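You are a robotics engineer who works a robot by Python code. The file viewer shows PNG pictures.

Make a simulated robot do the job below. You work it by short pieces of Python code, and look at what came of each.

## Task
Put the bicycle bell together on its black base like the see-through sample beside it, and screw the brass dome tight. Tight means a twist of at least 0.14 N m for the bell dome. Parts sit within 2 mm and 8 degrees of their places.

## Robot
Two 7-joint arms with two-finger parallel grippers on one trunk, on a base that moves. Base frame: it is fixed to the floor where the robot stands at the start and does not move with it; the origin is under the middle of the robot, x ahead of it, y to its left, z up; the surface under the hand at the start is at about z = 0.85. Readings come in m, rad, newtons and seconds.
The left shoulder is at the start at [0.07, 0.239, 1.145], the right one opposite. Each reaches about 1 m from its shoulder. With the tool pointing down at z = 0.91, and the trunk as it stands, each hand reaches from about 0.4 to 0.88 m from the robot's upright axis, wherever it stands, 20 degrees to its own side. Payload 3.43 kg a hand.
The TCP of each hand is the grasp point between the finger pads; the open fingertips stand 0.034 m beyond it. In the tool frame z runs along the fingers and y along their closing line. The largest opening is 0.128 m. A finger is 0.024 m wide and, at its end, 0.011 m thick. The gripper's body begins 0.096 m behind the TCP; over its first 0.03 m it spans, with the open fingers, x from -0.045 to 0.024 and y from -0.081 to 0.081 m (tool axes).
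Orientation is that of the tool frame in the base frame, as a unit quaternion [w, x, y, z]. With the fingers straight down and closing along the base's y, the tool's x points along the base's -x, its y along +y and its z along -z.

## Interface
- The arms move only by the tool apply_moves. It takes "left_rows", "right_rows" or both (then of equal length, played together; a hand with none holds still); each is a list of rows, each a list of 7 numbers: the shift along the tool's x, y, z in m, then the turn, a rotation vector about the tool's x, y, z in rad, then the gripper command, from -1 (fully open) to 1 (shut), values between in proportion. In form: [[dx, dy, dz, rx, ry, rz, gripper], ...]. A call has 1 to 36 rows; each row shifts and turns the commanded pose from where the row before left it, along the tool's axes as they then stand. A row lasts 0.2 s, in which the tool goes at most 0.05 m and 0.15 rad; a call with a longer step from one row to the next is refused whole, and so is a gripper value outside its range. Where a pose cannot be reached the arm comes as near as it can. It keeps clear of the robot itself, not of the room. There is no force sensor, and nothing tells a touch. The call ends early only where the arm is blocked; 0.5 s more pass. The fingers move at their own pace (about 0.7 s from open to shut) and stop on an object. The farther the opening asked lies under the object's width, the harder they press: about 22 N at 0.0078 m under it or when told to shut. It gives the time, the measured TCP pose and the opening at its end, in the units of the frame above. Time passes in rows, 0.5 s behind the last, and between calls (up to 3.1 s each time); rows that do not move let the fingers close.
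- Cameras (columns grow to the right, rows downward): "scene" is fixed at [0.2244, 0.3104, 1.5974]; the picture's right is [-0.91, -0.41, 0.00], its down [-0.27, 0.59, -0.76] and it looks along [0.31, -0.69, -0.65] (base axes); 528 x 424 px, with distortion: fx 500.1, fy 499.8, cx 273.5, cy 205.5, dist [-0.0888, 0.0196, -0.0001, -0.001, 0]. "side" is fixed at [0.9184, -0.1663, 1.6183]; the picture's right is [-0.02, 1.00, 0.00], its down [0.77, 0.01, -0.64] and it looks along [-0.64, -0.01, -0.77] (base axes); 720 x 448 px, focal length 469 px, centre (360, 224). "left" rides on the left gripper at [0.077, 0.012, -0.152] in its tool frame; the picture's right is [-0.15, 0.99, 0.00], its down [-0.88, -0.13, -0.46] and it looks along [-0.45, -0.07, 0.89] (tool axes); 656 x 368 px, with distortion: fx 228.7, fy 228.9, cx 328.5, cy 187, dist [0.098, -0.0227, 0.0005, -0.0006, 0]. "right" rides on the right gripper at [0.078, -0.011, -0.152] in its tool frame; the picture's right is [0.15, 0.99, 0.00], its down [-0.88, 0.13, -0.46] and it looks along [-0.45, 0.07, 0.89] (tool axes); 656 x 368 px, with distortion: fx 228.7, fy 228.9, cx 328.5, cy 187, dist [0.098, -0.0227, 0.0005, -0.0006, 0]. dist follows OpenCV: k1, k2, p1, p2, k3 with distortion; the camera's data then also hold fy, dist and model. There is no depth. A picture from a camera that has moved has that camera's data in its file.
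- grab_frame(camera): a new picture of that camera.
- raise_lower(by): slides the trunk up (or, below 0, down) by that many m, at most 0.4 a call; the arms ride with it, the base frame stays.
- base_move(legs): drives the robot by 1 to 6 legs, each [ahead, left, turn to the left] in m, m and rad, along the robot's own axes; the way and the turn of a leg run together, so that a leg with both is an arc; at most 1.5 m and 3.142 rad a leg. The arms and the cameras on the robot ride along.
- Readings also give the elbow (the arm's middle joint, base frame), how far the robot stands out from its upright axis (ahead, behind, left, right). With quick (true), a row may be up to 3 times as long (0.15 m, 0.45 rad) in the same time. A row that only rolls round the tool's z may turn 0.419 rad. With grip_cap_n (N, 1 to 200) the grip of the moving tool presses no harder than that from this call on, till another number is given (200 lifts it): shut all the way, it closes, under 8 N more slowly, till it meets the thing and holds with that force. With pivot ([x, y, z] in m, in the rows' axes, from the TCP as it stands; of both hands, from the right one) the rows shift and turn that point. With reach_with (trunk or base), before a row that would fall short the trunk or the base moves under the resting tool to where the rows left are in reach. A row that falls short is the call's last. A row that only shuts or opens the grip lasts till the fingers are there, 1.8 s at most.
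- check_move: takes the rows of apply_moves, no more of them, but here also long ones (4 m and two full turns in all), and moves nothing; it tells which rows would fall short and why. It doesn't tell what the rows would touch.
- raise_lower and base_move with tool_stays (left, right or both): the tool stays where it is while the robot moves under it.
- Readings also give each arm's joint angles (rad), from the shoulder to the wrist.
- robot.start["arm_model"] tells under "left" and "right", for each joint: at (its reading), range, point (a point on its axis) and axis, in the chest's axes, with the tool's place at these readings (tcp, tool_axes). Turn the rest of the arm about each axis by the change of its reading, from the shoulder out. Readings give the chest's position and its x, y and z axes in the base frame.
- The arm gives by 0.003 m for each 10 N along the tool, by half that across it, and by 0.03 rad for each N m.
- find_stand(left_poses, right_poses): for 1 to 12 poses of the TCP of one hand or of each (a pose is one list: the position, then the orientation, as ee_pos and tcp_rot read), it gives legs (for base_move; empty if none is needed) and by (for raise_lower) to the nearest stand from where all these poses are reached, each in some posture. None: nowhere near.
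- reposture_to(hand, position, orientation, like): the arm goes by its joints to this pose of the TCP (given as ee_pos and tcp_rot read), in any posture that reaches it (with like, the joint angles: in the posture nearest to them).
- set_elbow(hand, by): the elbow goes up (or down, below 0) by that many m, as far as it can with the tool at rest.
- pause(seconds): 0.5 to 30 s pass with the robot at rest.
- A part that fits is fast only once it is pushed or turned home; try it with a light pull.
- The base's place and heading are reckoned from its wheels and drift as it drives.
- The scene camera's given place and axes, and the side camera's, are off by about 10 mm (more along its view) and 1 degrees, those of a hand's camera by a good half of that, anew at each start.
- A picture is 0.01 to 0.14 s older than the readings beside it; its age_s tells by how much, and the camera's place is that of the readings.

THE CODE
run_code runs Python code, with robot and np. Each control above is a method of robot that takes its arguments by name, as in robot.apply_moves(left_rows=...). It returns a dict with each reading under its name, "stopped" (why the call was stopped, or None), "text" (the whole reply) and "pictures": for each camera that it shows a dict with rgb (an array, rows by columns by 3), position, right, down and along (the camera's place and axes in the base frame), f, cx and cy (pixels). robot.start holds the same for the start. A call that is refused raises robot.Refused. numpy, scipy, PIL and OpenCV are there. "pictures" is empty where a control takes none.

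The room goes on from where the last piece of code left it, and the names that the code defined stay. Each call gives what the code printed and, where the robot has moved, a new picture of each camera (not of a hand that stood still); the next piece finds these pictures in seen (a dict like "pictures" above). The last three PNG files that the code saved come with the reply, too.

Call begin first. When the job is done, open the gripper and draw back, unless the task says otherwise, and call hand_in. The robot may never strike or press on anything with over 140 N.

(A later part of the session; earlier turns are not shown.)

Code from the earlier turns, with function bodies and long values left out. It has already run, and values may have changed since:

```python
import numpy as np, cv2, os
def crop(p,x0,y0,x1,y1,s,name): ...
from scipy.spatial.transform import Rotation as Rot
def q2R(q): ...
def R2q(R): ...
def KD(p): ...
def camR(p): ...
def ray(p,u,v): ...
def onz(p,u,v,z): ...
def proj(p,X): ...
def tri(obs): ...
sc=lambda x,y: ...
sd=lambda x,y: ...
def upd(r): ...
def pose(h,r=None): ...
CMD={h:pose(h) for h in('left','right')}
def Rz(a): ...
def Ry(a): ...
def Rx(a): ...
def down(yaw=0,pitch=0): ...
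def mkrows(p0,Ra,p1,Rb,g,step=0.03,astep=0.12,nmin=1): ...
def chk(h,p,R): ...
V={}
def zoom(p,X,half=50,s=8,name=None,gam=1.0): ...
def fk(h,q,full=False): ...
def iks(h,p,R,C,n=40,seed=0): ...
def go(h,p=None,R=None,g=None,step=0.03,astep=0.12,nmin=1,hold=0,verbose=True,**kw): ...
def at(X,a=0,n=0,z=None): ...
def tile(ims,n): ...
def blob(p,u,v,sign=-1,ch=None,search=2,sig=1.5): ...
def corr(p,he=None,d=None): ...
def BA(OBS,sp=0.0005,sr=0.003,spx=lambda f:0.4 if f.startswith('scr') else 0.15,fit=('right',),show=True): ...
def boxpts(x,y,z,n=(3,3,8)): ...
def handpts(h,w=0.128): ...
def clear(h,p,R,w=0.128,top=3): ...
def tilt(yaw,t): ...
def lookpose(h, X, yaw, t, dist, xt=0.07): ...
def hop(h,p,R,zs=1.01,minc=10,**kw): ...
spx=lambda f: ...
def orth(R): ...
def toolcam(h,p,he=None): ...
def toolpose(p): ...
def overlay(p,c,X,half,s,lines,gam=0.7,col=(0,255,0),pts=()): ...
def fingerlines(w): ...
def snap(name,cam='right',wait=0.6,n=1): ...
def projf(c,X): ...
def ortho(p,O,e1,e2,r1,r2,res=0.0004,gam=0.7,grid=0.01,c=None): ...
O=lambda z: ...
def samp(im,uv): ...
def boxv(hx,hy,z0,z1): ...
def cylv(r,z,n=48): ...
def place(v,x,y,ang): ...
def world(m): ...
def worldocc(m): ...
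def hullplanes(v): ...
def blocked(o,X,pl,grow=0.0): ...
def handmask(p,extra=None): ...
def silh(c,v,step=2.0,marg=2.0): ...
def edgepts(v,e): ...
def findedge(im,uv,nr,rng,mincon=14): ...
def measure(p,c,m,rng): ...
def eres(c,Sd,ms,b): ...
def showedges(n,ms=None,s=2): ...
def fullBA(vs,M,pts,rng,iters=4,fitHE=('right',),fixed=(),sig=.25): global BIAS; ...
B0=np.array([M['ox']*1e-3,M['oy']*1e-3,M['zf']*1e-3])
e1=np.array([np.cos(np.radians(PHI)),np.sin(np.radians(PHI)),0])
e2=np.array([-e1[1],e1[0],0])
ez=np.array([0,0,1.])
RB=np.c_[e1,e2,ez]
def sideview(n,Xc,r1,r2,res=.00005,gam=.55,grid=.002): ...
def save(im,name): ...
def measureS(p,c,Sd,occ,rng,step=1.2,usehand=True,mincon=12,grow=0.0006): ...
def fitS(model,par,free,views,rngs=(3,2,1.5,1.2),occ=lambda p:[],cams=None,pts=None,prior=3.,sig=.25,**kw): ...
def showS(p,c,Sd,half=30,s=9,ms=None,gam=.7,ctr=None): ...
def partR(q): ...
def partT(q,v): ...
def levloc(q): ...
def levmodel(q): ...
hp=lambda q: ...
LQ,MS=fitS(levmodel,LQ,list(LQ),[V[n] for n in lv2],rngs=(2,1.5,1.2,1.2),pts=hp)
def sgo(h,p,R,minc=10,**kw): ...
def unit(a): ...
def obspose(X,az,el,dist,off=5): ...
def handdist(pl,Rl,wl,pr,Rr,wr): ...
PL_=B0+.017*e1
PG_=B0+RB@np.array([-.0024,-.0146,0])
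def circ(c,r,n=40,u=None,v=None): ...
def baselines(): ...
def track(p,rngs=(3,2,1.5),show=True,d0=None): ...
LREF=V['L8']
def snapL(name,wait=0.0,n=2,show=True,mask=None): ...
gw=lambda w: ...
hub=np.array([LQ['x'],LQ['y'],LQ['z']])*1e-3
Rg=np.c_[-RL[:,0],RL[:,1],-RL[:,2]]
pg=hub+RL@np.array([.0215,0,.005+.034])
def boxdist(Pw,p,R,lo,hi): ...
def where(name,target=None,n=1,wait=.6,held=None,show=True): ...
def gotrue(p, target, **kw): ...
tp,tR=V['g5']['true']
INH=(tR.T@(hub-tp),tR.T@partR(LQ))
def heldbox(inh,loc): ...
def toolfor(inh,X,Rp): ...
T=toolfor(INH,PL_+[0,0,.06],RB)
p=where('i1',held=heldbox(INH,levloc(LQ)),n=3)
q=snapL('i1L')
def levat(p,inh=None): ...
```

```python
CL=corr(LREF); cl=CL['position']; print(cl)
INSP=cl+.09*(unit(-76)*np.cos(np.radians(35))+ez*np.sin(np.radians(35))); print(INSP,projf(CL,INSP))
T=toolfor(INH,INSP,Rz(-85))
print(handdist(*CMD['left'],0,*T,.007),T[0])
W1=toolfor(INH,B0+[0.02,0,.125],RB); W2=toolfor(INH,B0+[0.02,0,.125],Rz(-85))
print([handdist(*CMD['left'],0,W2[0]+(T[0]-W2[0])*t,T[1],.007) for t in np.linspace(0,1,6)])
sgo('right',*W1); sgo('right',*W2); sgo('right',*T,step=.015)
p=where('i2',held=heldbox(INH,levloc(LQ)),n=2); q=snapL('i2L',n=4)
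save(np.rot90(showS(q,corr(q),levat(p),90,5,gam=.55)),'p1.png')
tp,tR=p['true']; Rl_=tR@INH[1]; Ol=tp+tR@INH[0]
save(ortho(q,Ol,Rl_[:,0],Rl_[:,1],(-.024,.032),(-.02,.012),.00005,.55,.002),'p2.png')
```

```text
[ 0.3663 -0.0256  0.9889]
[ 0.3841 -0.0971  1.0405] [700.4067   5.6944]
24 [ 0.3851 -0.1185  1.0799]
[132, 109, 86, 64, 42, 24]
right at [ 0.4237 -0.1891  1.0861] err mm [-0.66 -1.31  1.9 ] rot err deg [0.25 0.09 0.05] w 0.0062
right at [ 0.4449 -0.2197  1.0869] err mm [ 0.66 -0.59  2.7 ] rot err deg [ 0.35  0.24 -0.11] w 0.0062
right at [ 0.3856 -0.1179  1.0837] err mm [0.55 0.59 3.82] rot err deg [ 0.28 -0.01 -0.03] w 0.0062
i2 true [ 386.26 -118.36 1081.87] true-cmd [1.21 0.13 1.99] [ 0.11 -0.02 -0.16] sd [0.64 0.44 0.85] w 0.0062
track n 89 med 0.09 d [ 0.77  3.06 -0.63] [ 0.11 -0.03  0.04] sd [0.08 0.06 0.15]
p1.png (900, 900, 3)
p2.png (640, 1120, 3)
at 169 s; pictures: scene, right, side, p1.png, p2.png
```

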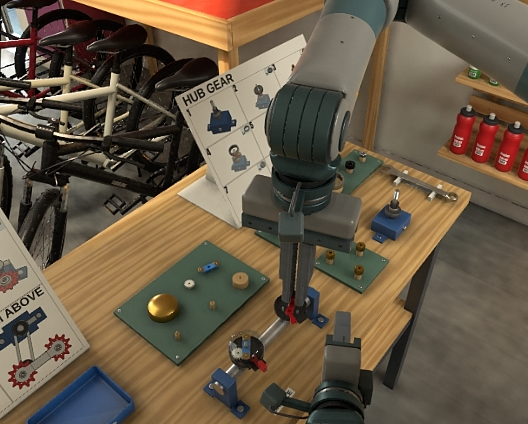

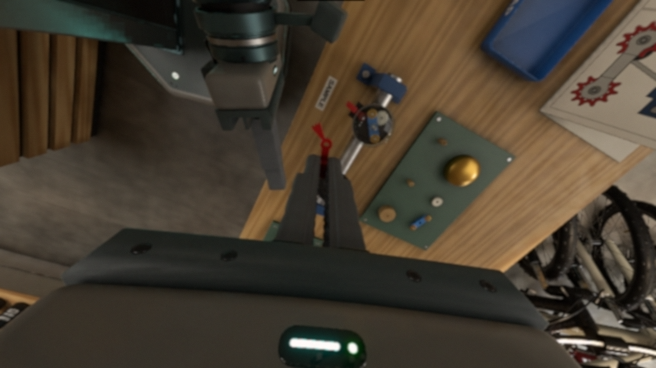

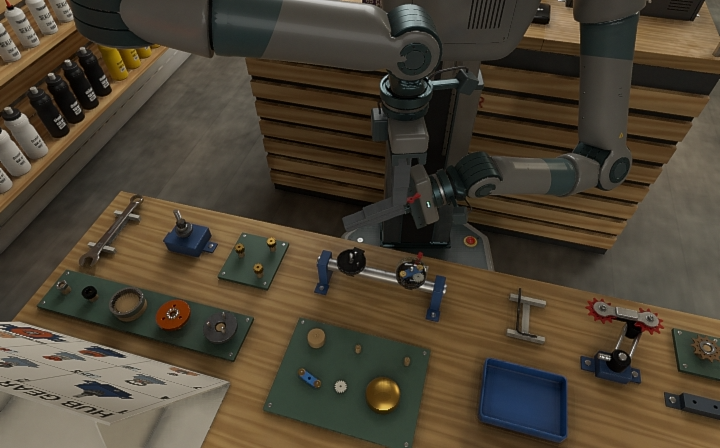

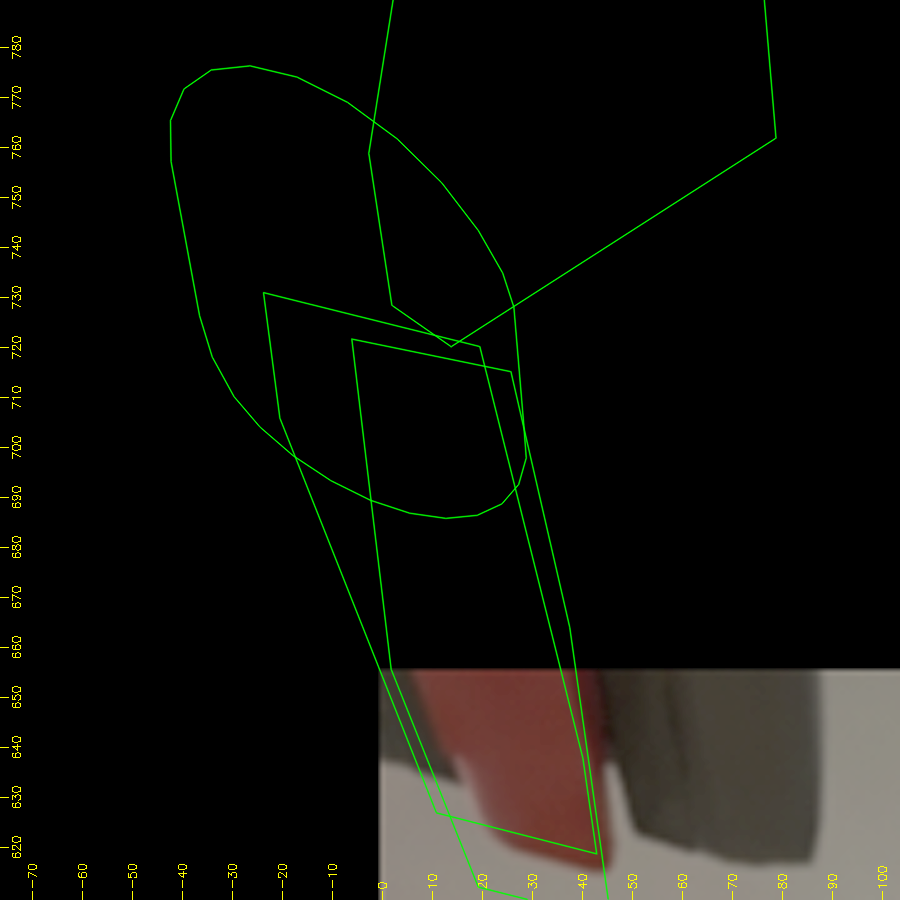

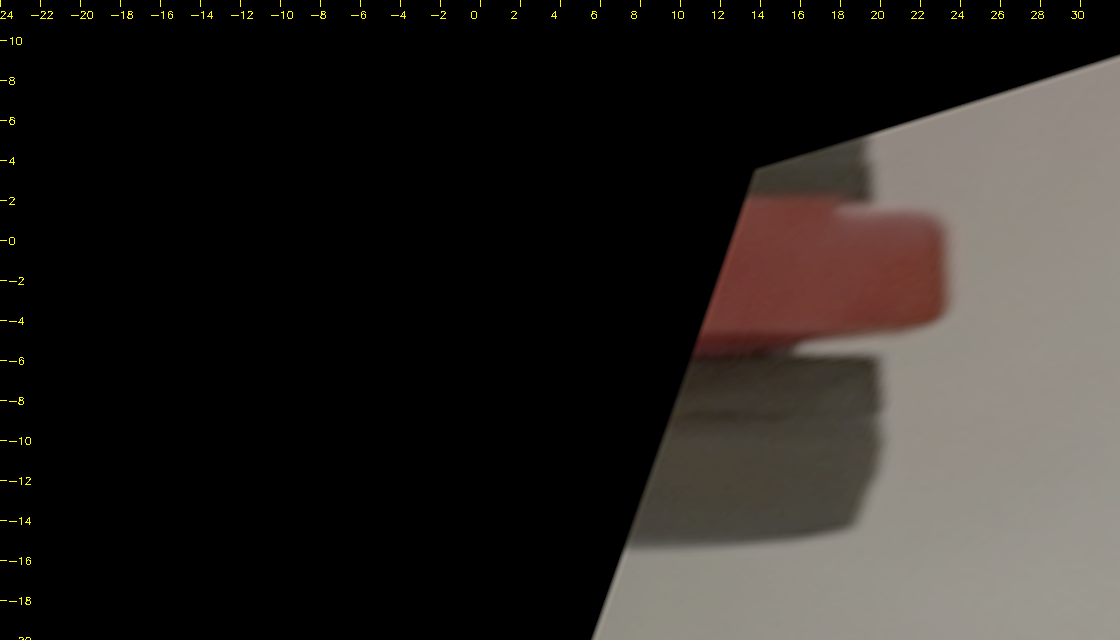

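```python
INSP=cl+.10*(unit(-78)*np.cos(np.radians(8))+ez*np.sin(np.radians(8))); print(INSP,projf(CL,INSP))
T=toolfor(INH,INSP,Rz(-85)@Ry(40)); print(handdist(*CMD['left'],0,*T,.007),T[0],clear('right',*T,.007))
W=toolfor(INH,INSP+[0.01,-.04,.02],Rz(-85)@Ry(20))
sgo('right',*W,step=.015); sgo('right',*T,step=.015)
p=where('i2',held=heldbox(INH,levloc(LQ)),n=2); q=snapL('i2L',n=4)
save(np.rot90(showS(q,corr(q),levat(p),100,5,gam=.55)),'p1.png')
tp,tR=p['true']; Rl_=tR@INH[1]; Ol=tp+tR@INH[0]
save(ortho(q,Ol,Rl_[:,0],Rl_[:,1],(-.024,.032),(-.02,.012),.00005,.55,.002),'p2.png')
```

```text
[ 0.3868 -0.1225  1.0028] [448.3546  61.5538]
47 [ 0.3896 -0.1641  1.0192] [(51.1, 'sample'), (57.3, 'base'), (60.3, 'post')]
right at [ 0.3997 -0.1979  1.0568] err mm [ 0.83 -1.95  4.3 ] rot err deg [-0.08  0.05 -0.2 ] w 0.0062
right at [ 0.3906 -0.1652  1.0229] err mm [ 1.02 -1.15  3.66] rot err deg [ 0.17  0.13 -0.2 ] w 0.0062
i2 true [ 391.47 -165.1  1022.98] true-cmd [ 1.89 -1.04  3.74] [ 0.26  0.3  -0.18] sd [0.32 0.51 0.56] w 0.0062
track n 86 med 0.09 d [ 0.79  2.5  -0.81] [ 0.12 -0.04  0.04] sd [0.08 0.07 0.15]
p1.png (1000, 1000, 3)
p2.png (640, 1120, 3)
at 173 s; pictures: scene, right, side, p1.png, p2.png
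```

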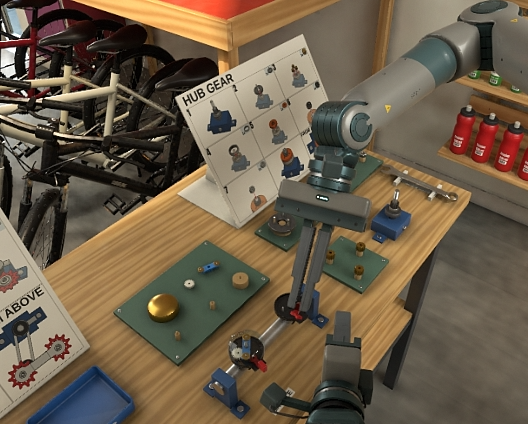

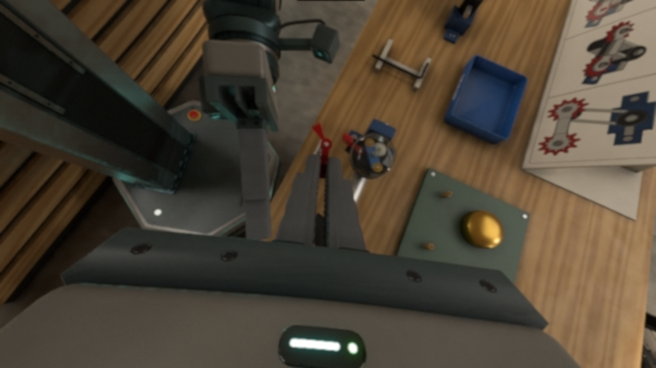

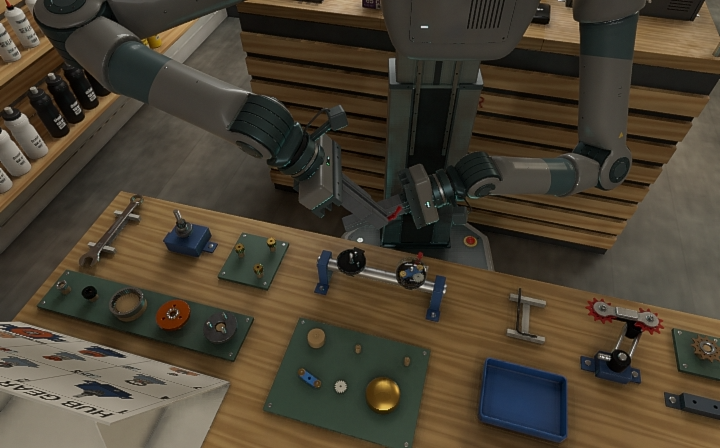

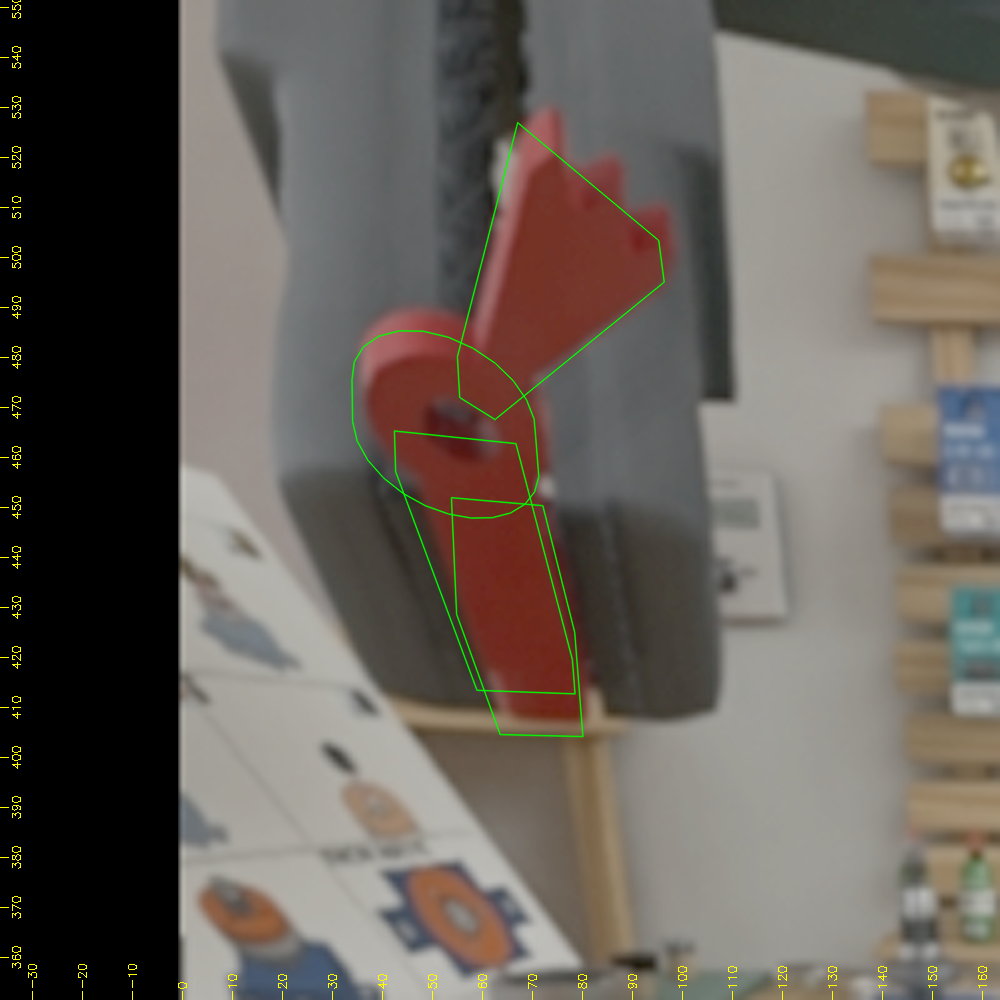

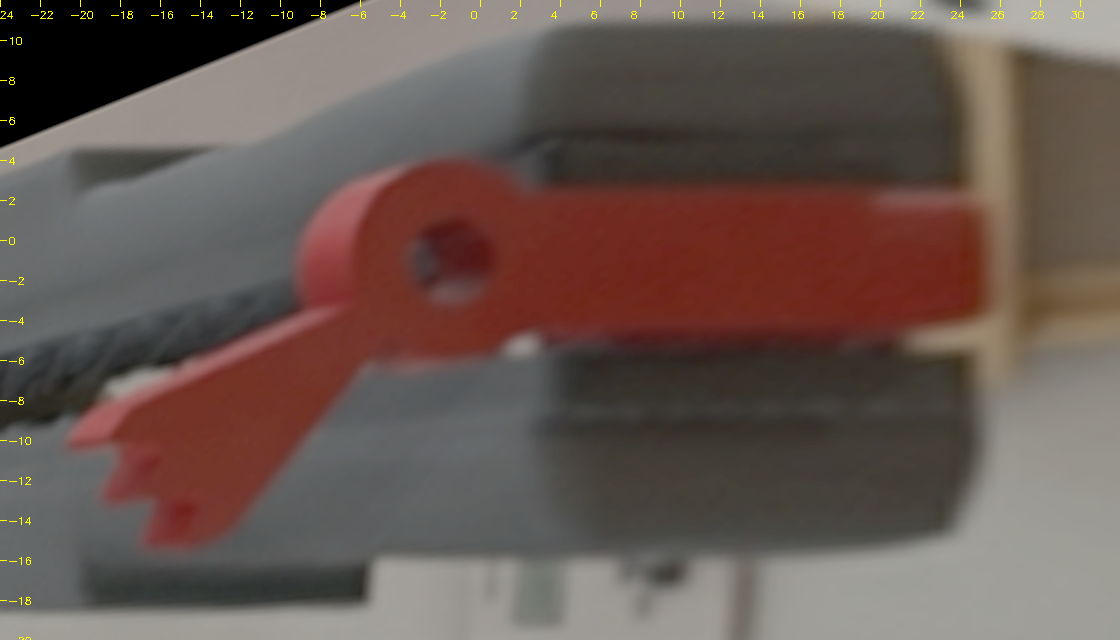

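```python
def intool(c,true):
    tp,tR=true; q=dict(c); q['position']=tR.T@(c['position']-tp); q['right'],q['down'],q['along']=(tR.T@camR(c)).T; return q
def fingerocc(w): return [boxpts((-.0125,.0125),(s*(w/2+.0003),s*(w/2+.013)),(-.09,.0345),(2,2,2)) for s in(-1,1)]
FL=np.diag([-1.,1,-1])
def inh_of(q): return np.array([q['x'],q['y'],q['z']])*1e-3,FL@partR(q)
def q_of(inh,base):
    y,p_,r_=Rot.from_matrix(FL@inh[1]).as_euler('ZYX',degrees=True); return {**base,'x':inh[0][0]*1e3,'y':inh[0][1]*1e3,'z':inh[0][2]*1e3,'yaw':y,'pitch':p_,'roll':r_}
def inhmodel(loc):
    def f(q):
        t,R=inh_of(q); return {k:v*1e-3@R.T+t for k,v in loc(q).items()}
    return f
sgo('right',*toolfor(INH,B0+[0.01,0,.11],Rz(-85)),step=.02)
sgo('right',*toolfor(INH,B0+[0.01,0,.11],RB))
prs=[]
for i,hz in enumerate((.035,.022,.013)):
    T=toolfor(INH,PL_+[0,0,hz],RB)
    if i==0: go('right',T[0]-[.001,-.0005,.0022],T[1],step=.02)
    else: gotrue(p,T,step=.005)
    p=where(f'j{i}',T,held=heldbox(INH,levloc(LQ)),n=2); q=snapL(f'j{i}L',n=3); prs.append((p,q))
views=[a for pr in prs for a in pr]; cams=[c for p,q in prs for c in(toolcam('right',p),intool(corr(q),p['true']))]
LH=q_of(INH,LQ); LH.update(hr=5.1,sr=19.2)
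LH,MS=fitS(inhmodel(levloc),LH,['x','y','z','yaw','pitch','roll'],views,rngs=(2,1.5,1.2),occ=lambda p:fingerocc(.0062),cams=cams,usehand=False)
print(q_of(INH,{}))
save(tile([showS(v,c,inhmodel(levloc)(LH),40,7,ms) if v['cam']=='right' else np.rot90(showS(v,c,inhmodel(levloc)(LH),40,7,ms)) for v,c,ms in [list(zip(views,cams,MS))[i] for i in(0,2,4,1,3,5)]],3),'p1.png')
```

```text
right at [ 0.4353 -0.2212  1.0747] err mm [ 1.06 -2.09  5.5 ] rot err deg [-0.05  0.14 -0.12] w 0.0062
right at [ 0.4153 -0.1893  1.0725] err mm [ 0.94 -1.51  3.3 ] rot err deg [ 0.08  0.36 -0.06] w 0.0062
right at [ 0.3891 -0.1809  0.9964] err mm [ 1.11 -0.89  4.4 ] rot err deg [ 0.08  0.36 -0.06] w 0.0062
j0 true [ 388.94 -179.78  995.5 ] true-cmd [0.94 0.23 3.51] [0.09 0.35 0.13] sd [0.09 0.09 0.15] w 0.0062
   to go (tool axes) mm [0.38 0.61 1.32] deg [0.07 0.35 0.14]
track n 86 med 0.08 d [ 0.7   2.64 -0.97] [ 0.11 -0.    0.03] sd [0.1  0.07 0.17]
j1 true [ 388.2  -180.67  980.59] true-cmd [0.14 0.08 2.9 ] [0.02 0.06 0.22] sd [0.07 0.08 0.13] w 0.0062
   to go (tool axes) mm [ 0.66 -0.46 -0.62] deg [-0.06 -0.29  0.08]
track n 87 med 0.09 d [ 0.7   2.68 -1.03] [0.11 0.02 0.02] sd [0.12 0.08 0.2 ]
j2 true [ 389.09 -180.39  971.68] true-cmd [0.24 0.2  2.38] [-0.02 -0.05 -0.06] sd [0.06 0.07 0.12] w 0.0062
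   to go (tool axes) mm [-0.03  0.16 -0.51] deg [-0.01 -0.12 -0.28]
track n 85 med 0.10 d [ 0.66  2.66 -0.95] [ 0.12 -0.02  0.03] sd [0.09 0.07 0.17]
n 269 med 0.157 x=21.70(0.05) y=0.15(0.04) z=38.85(0.07) yaw=-0.02(0.20) pitch=0.33(0.17) roll=1.49(0.61)
{'x': np.float64(21.53123852576678), 'y': np.float64(0.0609817889990936), 'z': np.float64(39.28643423897592), 'yaw': np.float64(-0.2256610782985923), 'pitch': np.float64(0.25096239605293275), 'roll': np.float64(-1.3476960729854912)}
p1.png (1120, 1680, 3)
at 184 s; pictures: scene, right, side, p1.png
```

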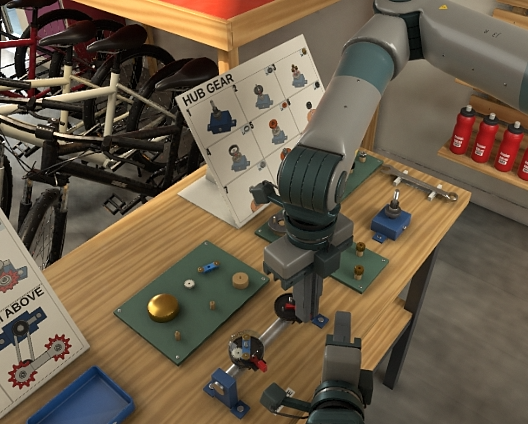

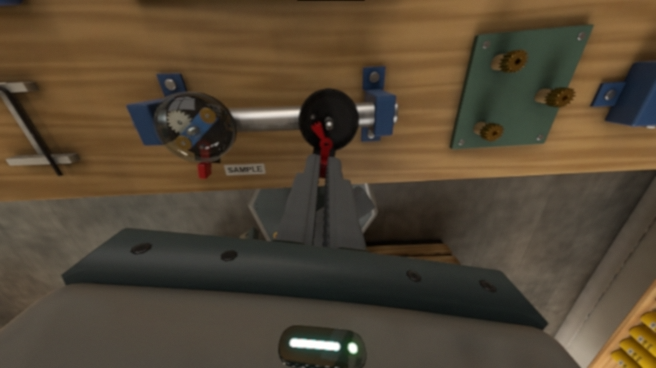

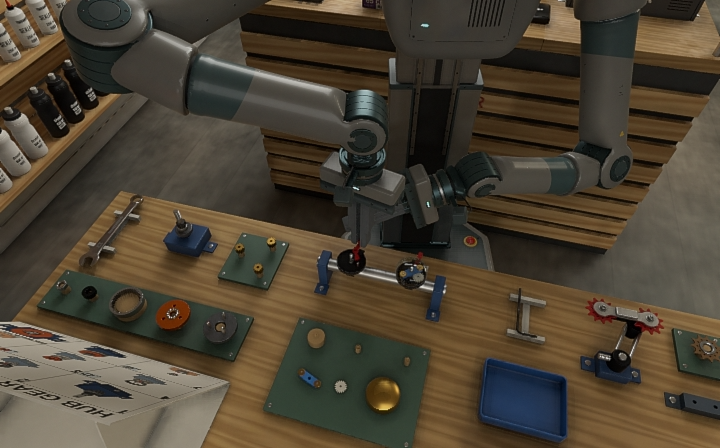

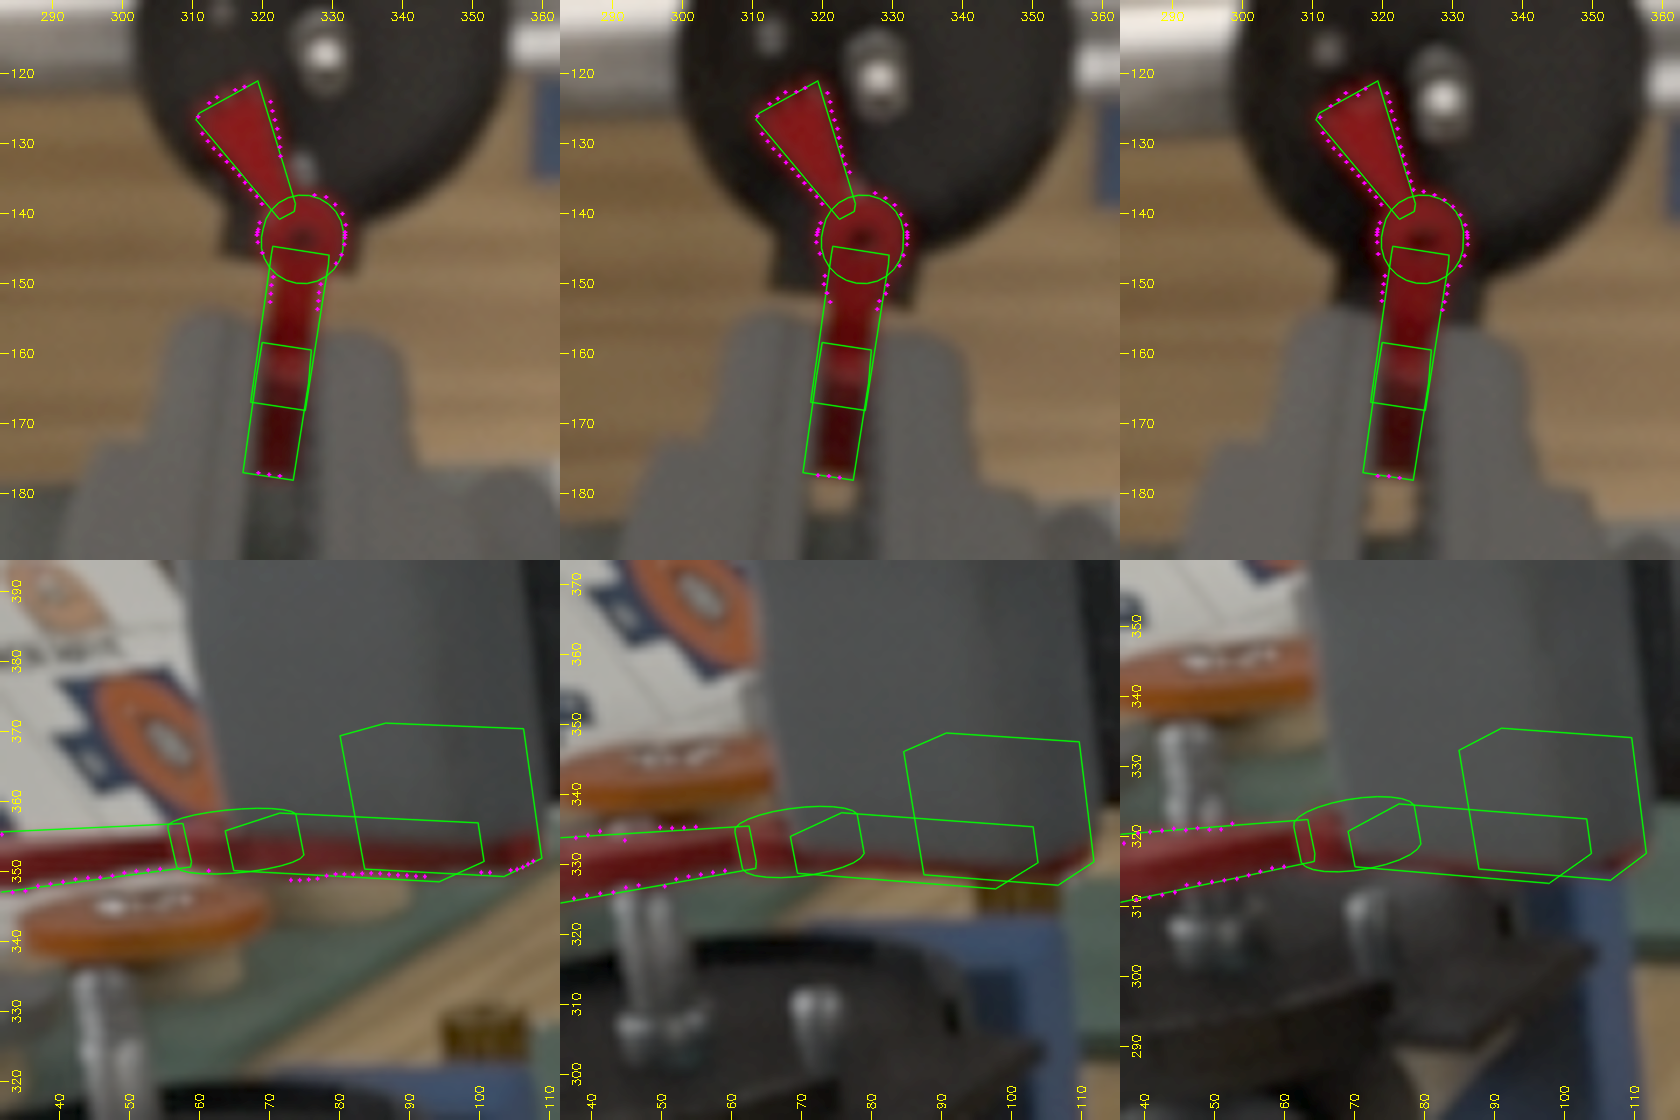

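```python
LH['roll']=0.
LH,MS=fitS(inhmodel(levloc),LH,['x','y','z','yaw','pitch'],views,rngs=(1.5,1.2),occ=lambda p:fingerocc(.0062),cams=cams,usehand=False)
def pinmodel(q):
    v=np.vstack([cylv(q['r'],q['z0'],8),cylv(q['r'],q['h']-.7,8),cylv(q['r']-.6,q['h'],8)])[:]; 
    v=np.vstack([cylv(q['r'],z,16) for z in np.arange(q['z0'],q['h0']-1,1.)]+[cylv(q['r'],q['h']-.7,16),cylv(q['r']-.6,q['h'],16)])
    return {'pin':(v+[q['x'],q['y'],0])@RB.T*1e-3+B0}
pv=['b1','b2','b3','b4','b5','b6','b7','b8','b9','b10','b11','b12','L2','L3','L8']
for nm,q0 in(('L',dict(x=17.,y=0.,r=1.9,h=8.,h0=8.,z0=1.)),('G',dict(x=-2.4,y=-14.6,r=1.6,h=8.4,h0=8.,z0=1.)),('P',dict(x=0.,y=0.,r=2.6,h=24.,h0=24.,z0=9.))):
    q_,MS_=fitS(pinmodel,q0,['x','y','r','h'],[V[n] for n in pv],rngs=(1.5,1.2),step=.7,mincon=10)
    q_,MS_=fitS(pinmodel,q0,['x','y','r','h'],[V[n] for n in('b1','b2','b4','b5','L8')],rngs=(1.5,1.2),step=.7,mincon=10)
ims=[]
for Xp,h in((PL_,.0075),(PG_,.008)):
  for n in('b2','b1','b4','b5','b8','b12'):
    im=ortho(V[n],Xp+[0,0,h],e1,e2,(-.005,.005),(-.005,.005),.00004,.5,.001); cv2.circle(im,(125,125),50,(0,255,0),1); ims.append(im)
save(tile(ims,6),'p1.png')
```

```text
n 271 med 0.163 x=21.66(0.05) y=0.10(0.03) z=39.01(0.03) yaw=-0.11(0.19) pitch=0.02(0.11)
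n 403 med 0.231 x=17.04(0.02) y=-0.37(0.03) r=1.55(0.02) h=7.82(0.06)
n 136 med 0.16 x=17.07(0.02) y=-0.55(0.04) r=1.64(0.02) h=7.82(0.06)
n 428 med 0.258 x=-2.28(0.02) y=-14.58(0.03) r=1.29(0.02) h=8.42(0.07)
n 176 med 0.26 x=-2.21(0.03) y=-14.91(0.03) r=1.44(0.02) h=8.37(0.08)
n 637 med 0.225 x=-0.01(0.02) y=-0.22(0.02) r=2.29(0.01) h=23.74(0.06)
n 291 med 0.194 x=0.06(0.02) y=-0.37(0.03) r=2.26(0.01) h=23.86(0.06)
p1.png (500, 1500, 3)
at 184 s; pictures: p1.png
```

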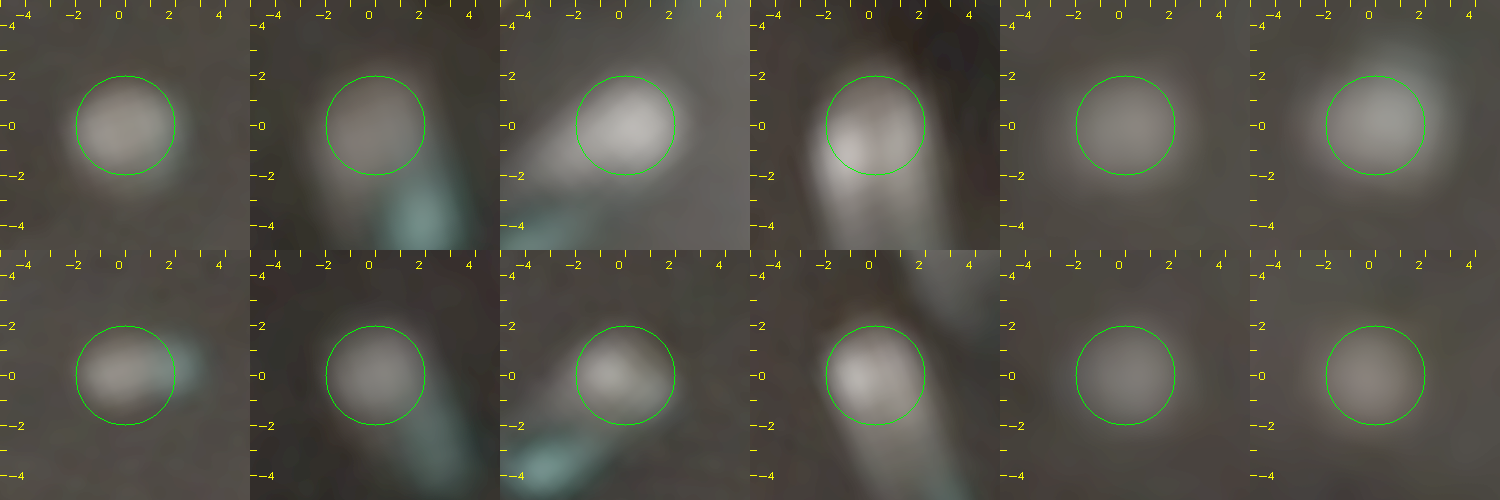

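```python
INH=inh_of(LH)
PL_=B0+RB@np.array([.017,-.00012,0]); PG_=B0+RB@np.array([-.00233,-.01455,0])
def report(p,inh,X,Rref=None):
    tp,tR=p['true']; o=tp+tR@inh[0]; Rp=tR@inh[1]
    print('   part rel. seat (bell axes) mm',np.round((o-X)@RB*1e3,2),'ang',np.round(Rot.from_matrix((RB if Rref is None else Rref).T@Rp).as_euler('ZYX',degrees=True),2))
def pair(p,q,Sd,ctrR=None,ctrL=None,half=40,s=9):
    return np.hstack([showS(p,corr(p),Sd,half,s,ctr=ctrR),np.rot90(showS(q,corr(q),Sd,half,s,ctr=ctrL,gam=.55))])
HB=heldbox(INH,levloc(LQ))
p=V['j2']; ims=[]
for i,hz in enumerate((.0098,.0092)):
    T=toolfor(INH,PL_+[0,0,hz],RB); gotrue(p,T,step=.002); p=where(f'k{i}',held=HB,n=2); report(p,INH,PL_)
q=snapL('kL',n=3); save(pair(p,q,levat(p),PL_+[0,0,.009],PL_+[0,0,.009]),'p1.png')
```

```text
k0 true [ 388.5  -181.21  969.56] true-cmd [0.31 0.03 3.3 ] [-0.04 -0.06 -0.23] sd [0.06 0.06 0.12] w 0.0062
   part rel. seat (bell axes) mm [-0.15  0.19 10.72] ang [-0.16  0.01  0.01]
k1 true [ 388.19 -181.53  967.45] true-cmd [ 0.08 -0.45  2.7 ] [-0.05  0.01  0.11] sd [0.06 0.06 0.12] w 0.0062
   part rel. seat (bell axes) mm [0.04 0.44 8.58] ang [ 0.34 -0.06  0.04]
track n 83 med 0.09 d [ 0.7   2.63 -1.01] [0.1  0.   0.03] sd [0.11 0.07 0.18]
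p1.png (720, 1440, 3)
at 187 s; pictures: scene, right, side, p1.png
```

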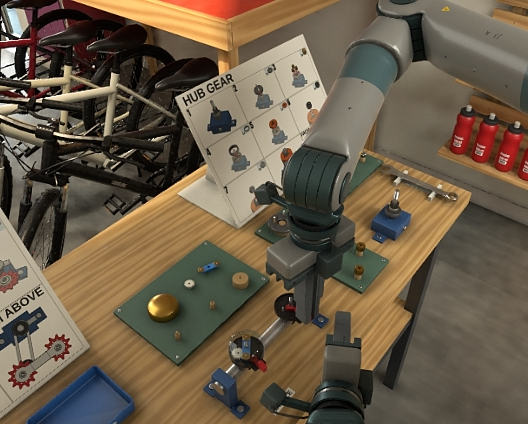

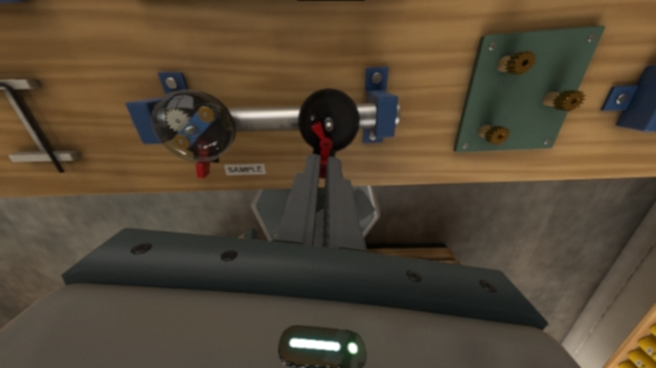

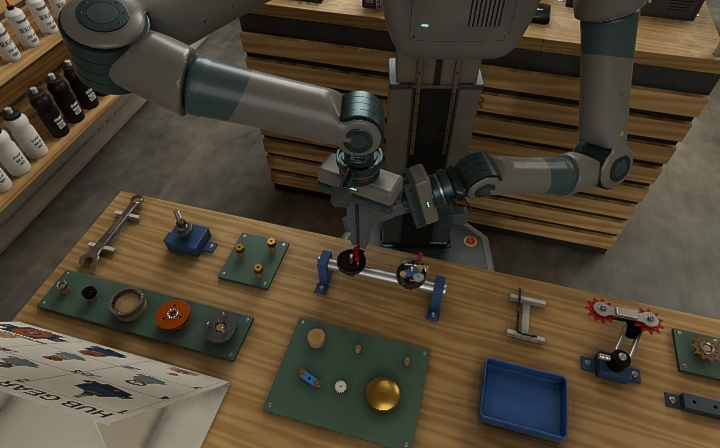

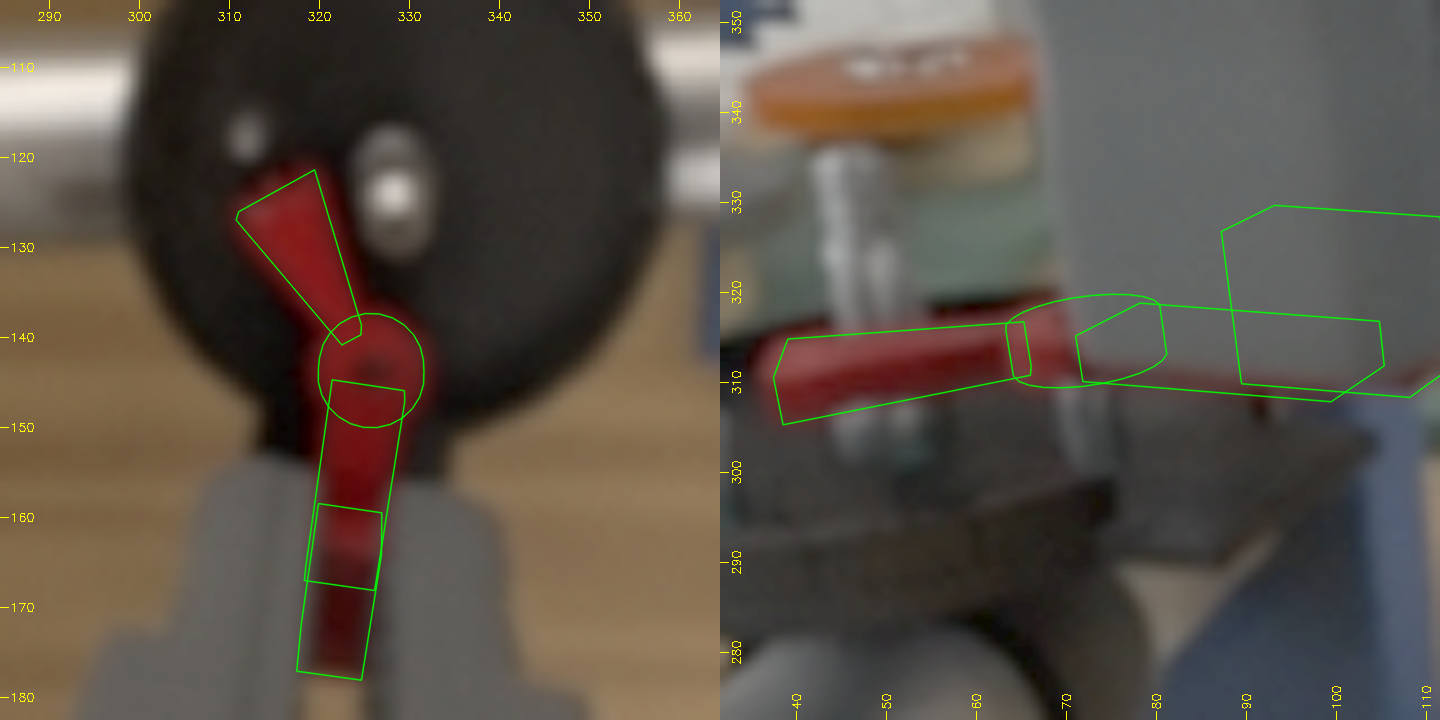

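```python
def stepto(p,inh,X,Rp,gain=.7,**kw):
    tp,tR=p['true']; o=tp+tR@inh[0]; e=X-o; e[:2]*=gain
    return go('right',CMD['right'][0]+e,None,verbose=False,**kw)
ims=[]
for i,hz in enumerate((.0065,.004)):
    stepto(p,INH,PL_+[0,0,hz],RB,step=.001); p=where(f'k{i+2}',held=HB,n=2); report(p,INH,PL_)
    q=snapL('kL',n=3,show=False); ims.append(pair(p,q,levat(p),PL_+[0,0,.009],PL_+[0,0,.009]))
save(np.vstack(ims),'p1.png')
```

```text
k2 true [ 387.97 -181.02  965.85] true-cmd [-0.3  -0.2   3.19] [-0.09 -0.04  0.13] sd [0.06 0.06 0.12] w 0.0062
   part rel. seat (bell axes) mm [0.42 0.07 7.01] ang [0.35 0.   0.05]
k3 true [ 388.58 -181.14  962.9 ] true-cmd [ 0.01 -0.25  3.24] [-0.1   0.12  0.08] sd [0.05 0.06 0.12] w 0.0062
   part rel. seat (bell axes) mm [-0.09 -0.    4.01] ang [ 0.3  -0.13  0.13]
p1.png (1440, 1440, 3)
at 190 s; pictures: scene, right, side, p1.png
```

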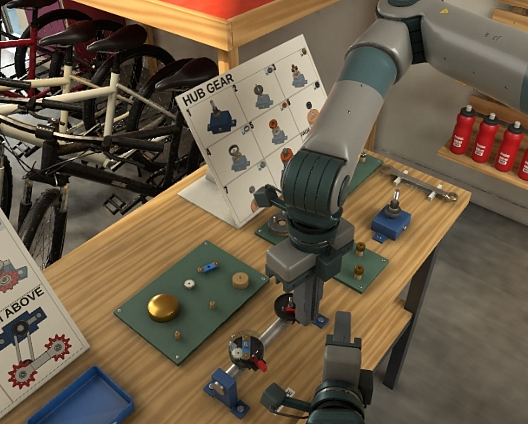

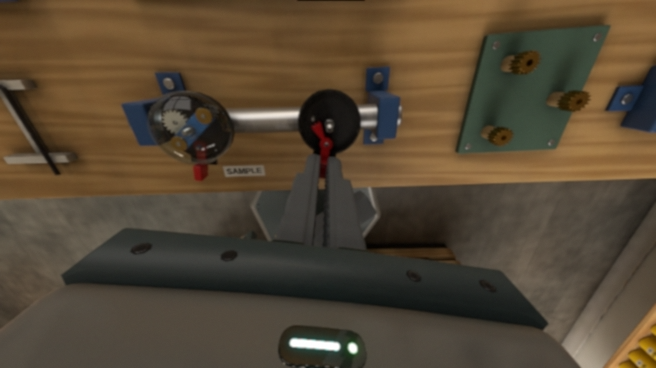

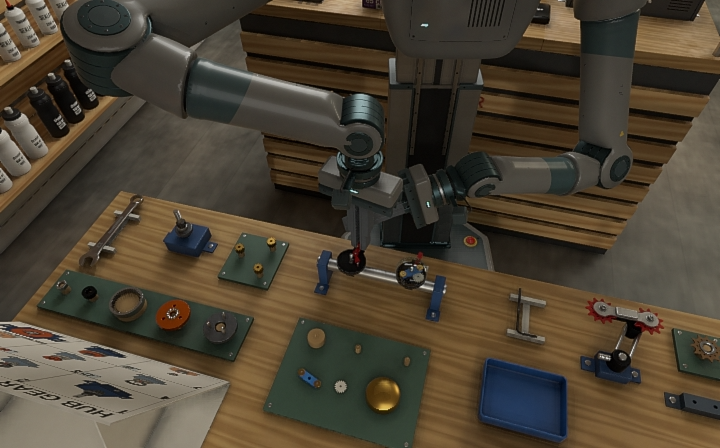

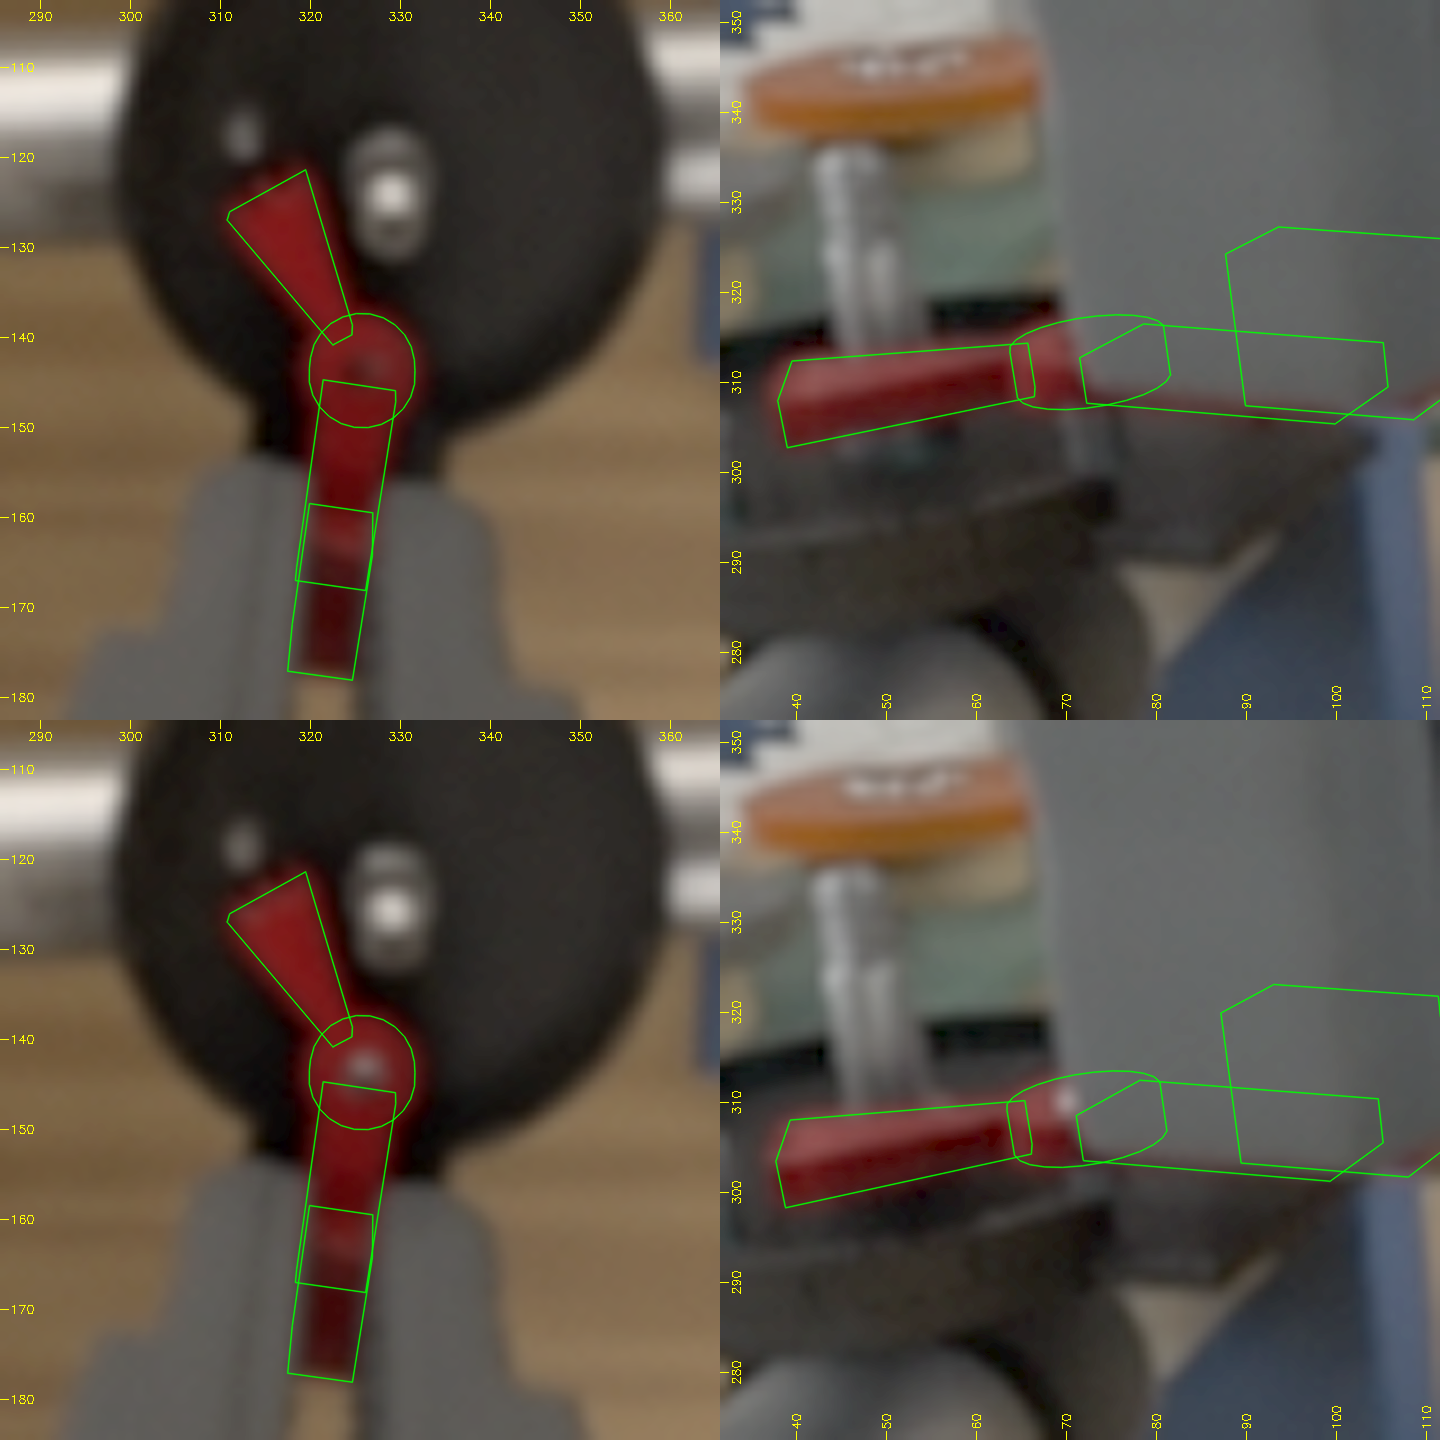

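```python
ims=[]
for i,hz in enumerate((.0015,-.0002,-.0008)):
    stepto(p,INH,PL_+[0,0,hz],RB,step=.001,gain=.5); p=where(f'k{i+4}',held=HB,n=2); report(p,INH,PL_)
    q=snapL('kL',n=3,show=False); ims.append(pair(p,q,levat(p),PL_+[0,0,.009],PL_+[0,0,.009]))
save(np.vstack(ims[1:]),'p1.png')
```

```text
k4 true [ 388.62 -181.1   960.49] true-cmd [ 0.09 -0.23  3.34] [-0.1   0.11  0.08] sd [0.05 0.05 0.11] w 0.0062
   part rel. seat (bell axes) mm [-0.11 -0.06  1.6 ] ang [ 0.3  -0.13  0.12]
k5 true [ 388.53 -181.04  959.45] true-cmd [ 0.07 -0.16  4.1 ] [-0.14 -0.06  0.07] sd [0.05 0.05 0.12] w 0.0062
   part rel. seat (bell axes) mm [-0.12 -0.1   0.62] ang [0.29 0.04 0.09]
k6 true [ 388.37 -180.91  959.02] true-cmd [-0.01 -0.02  5.09] [-0.24 -0.22  0.06] sd [0.05 0.05 0.11] w 0.0062
   part rel. seat (bell axes) mm [-0.06 -0.13  0.27] ang [0.29 0.23 0.11]
p1.png (1440, 1440, 3)
at 194 s; pictures: scene, right, side, p1.png
```

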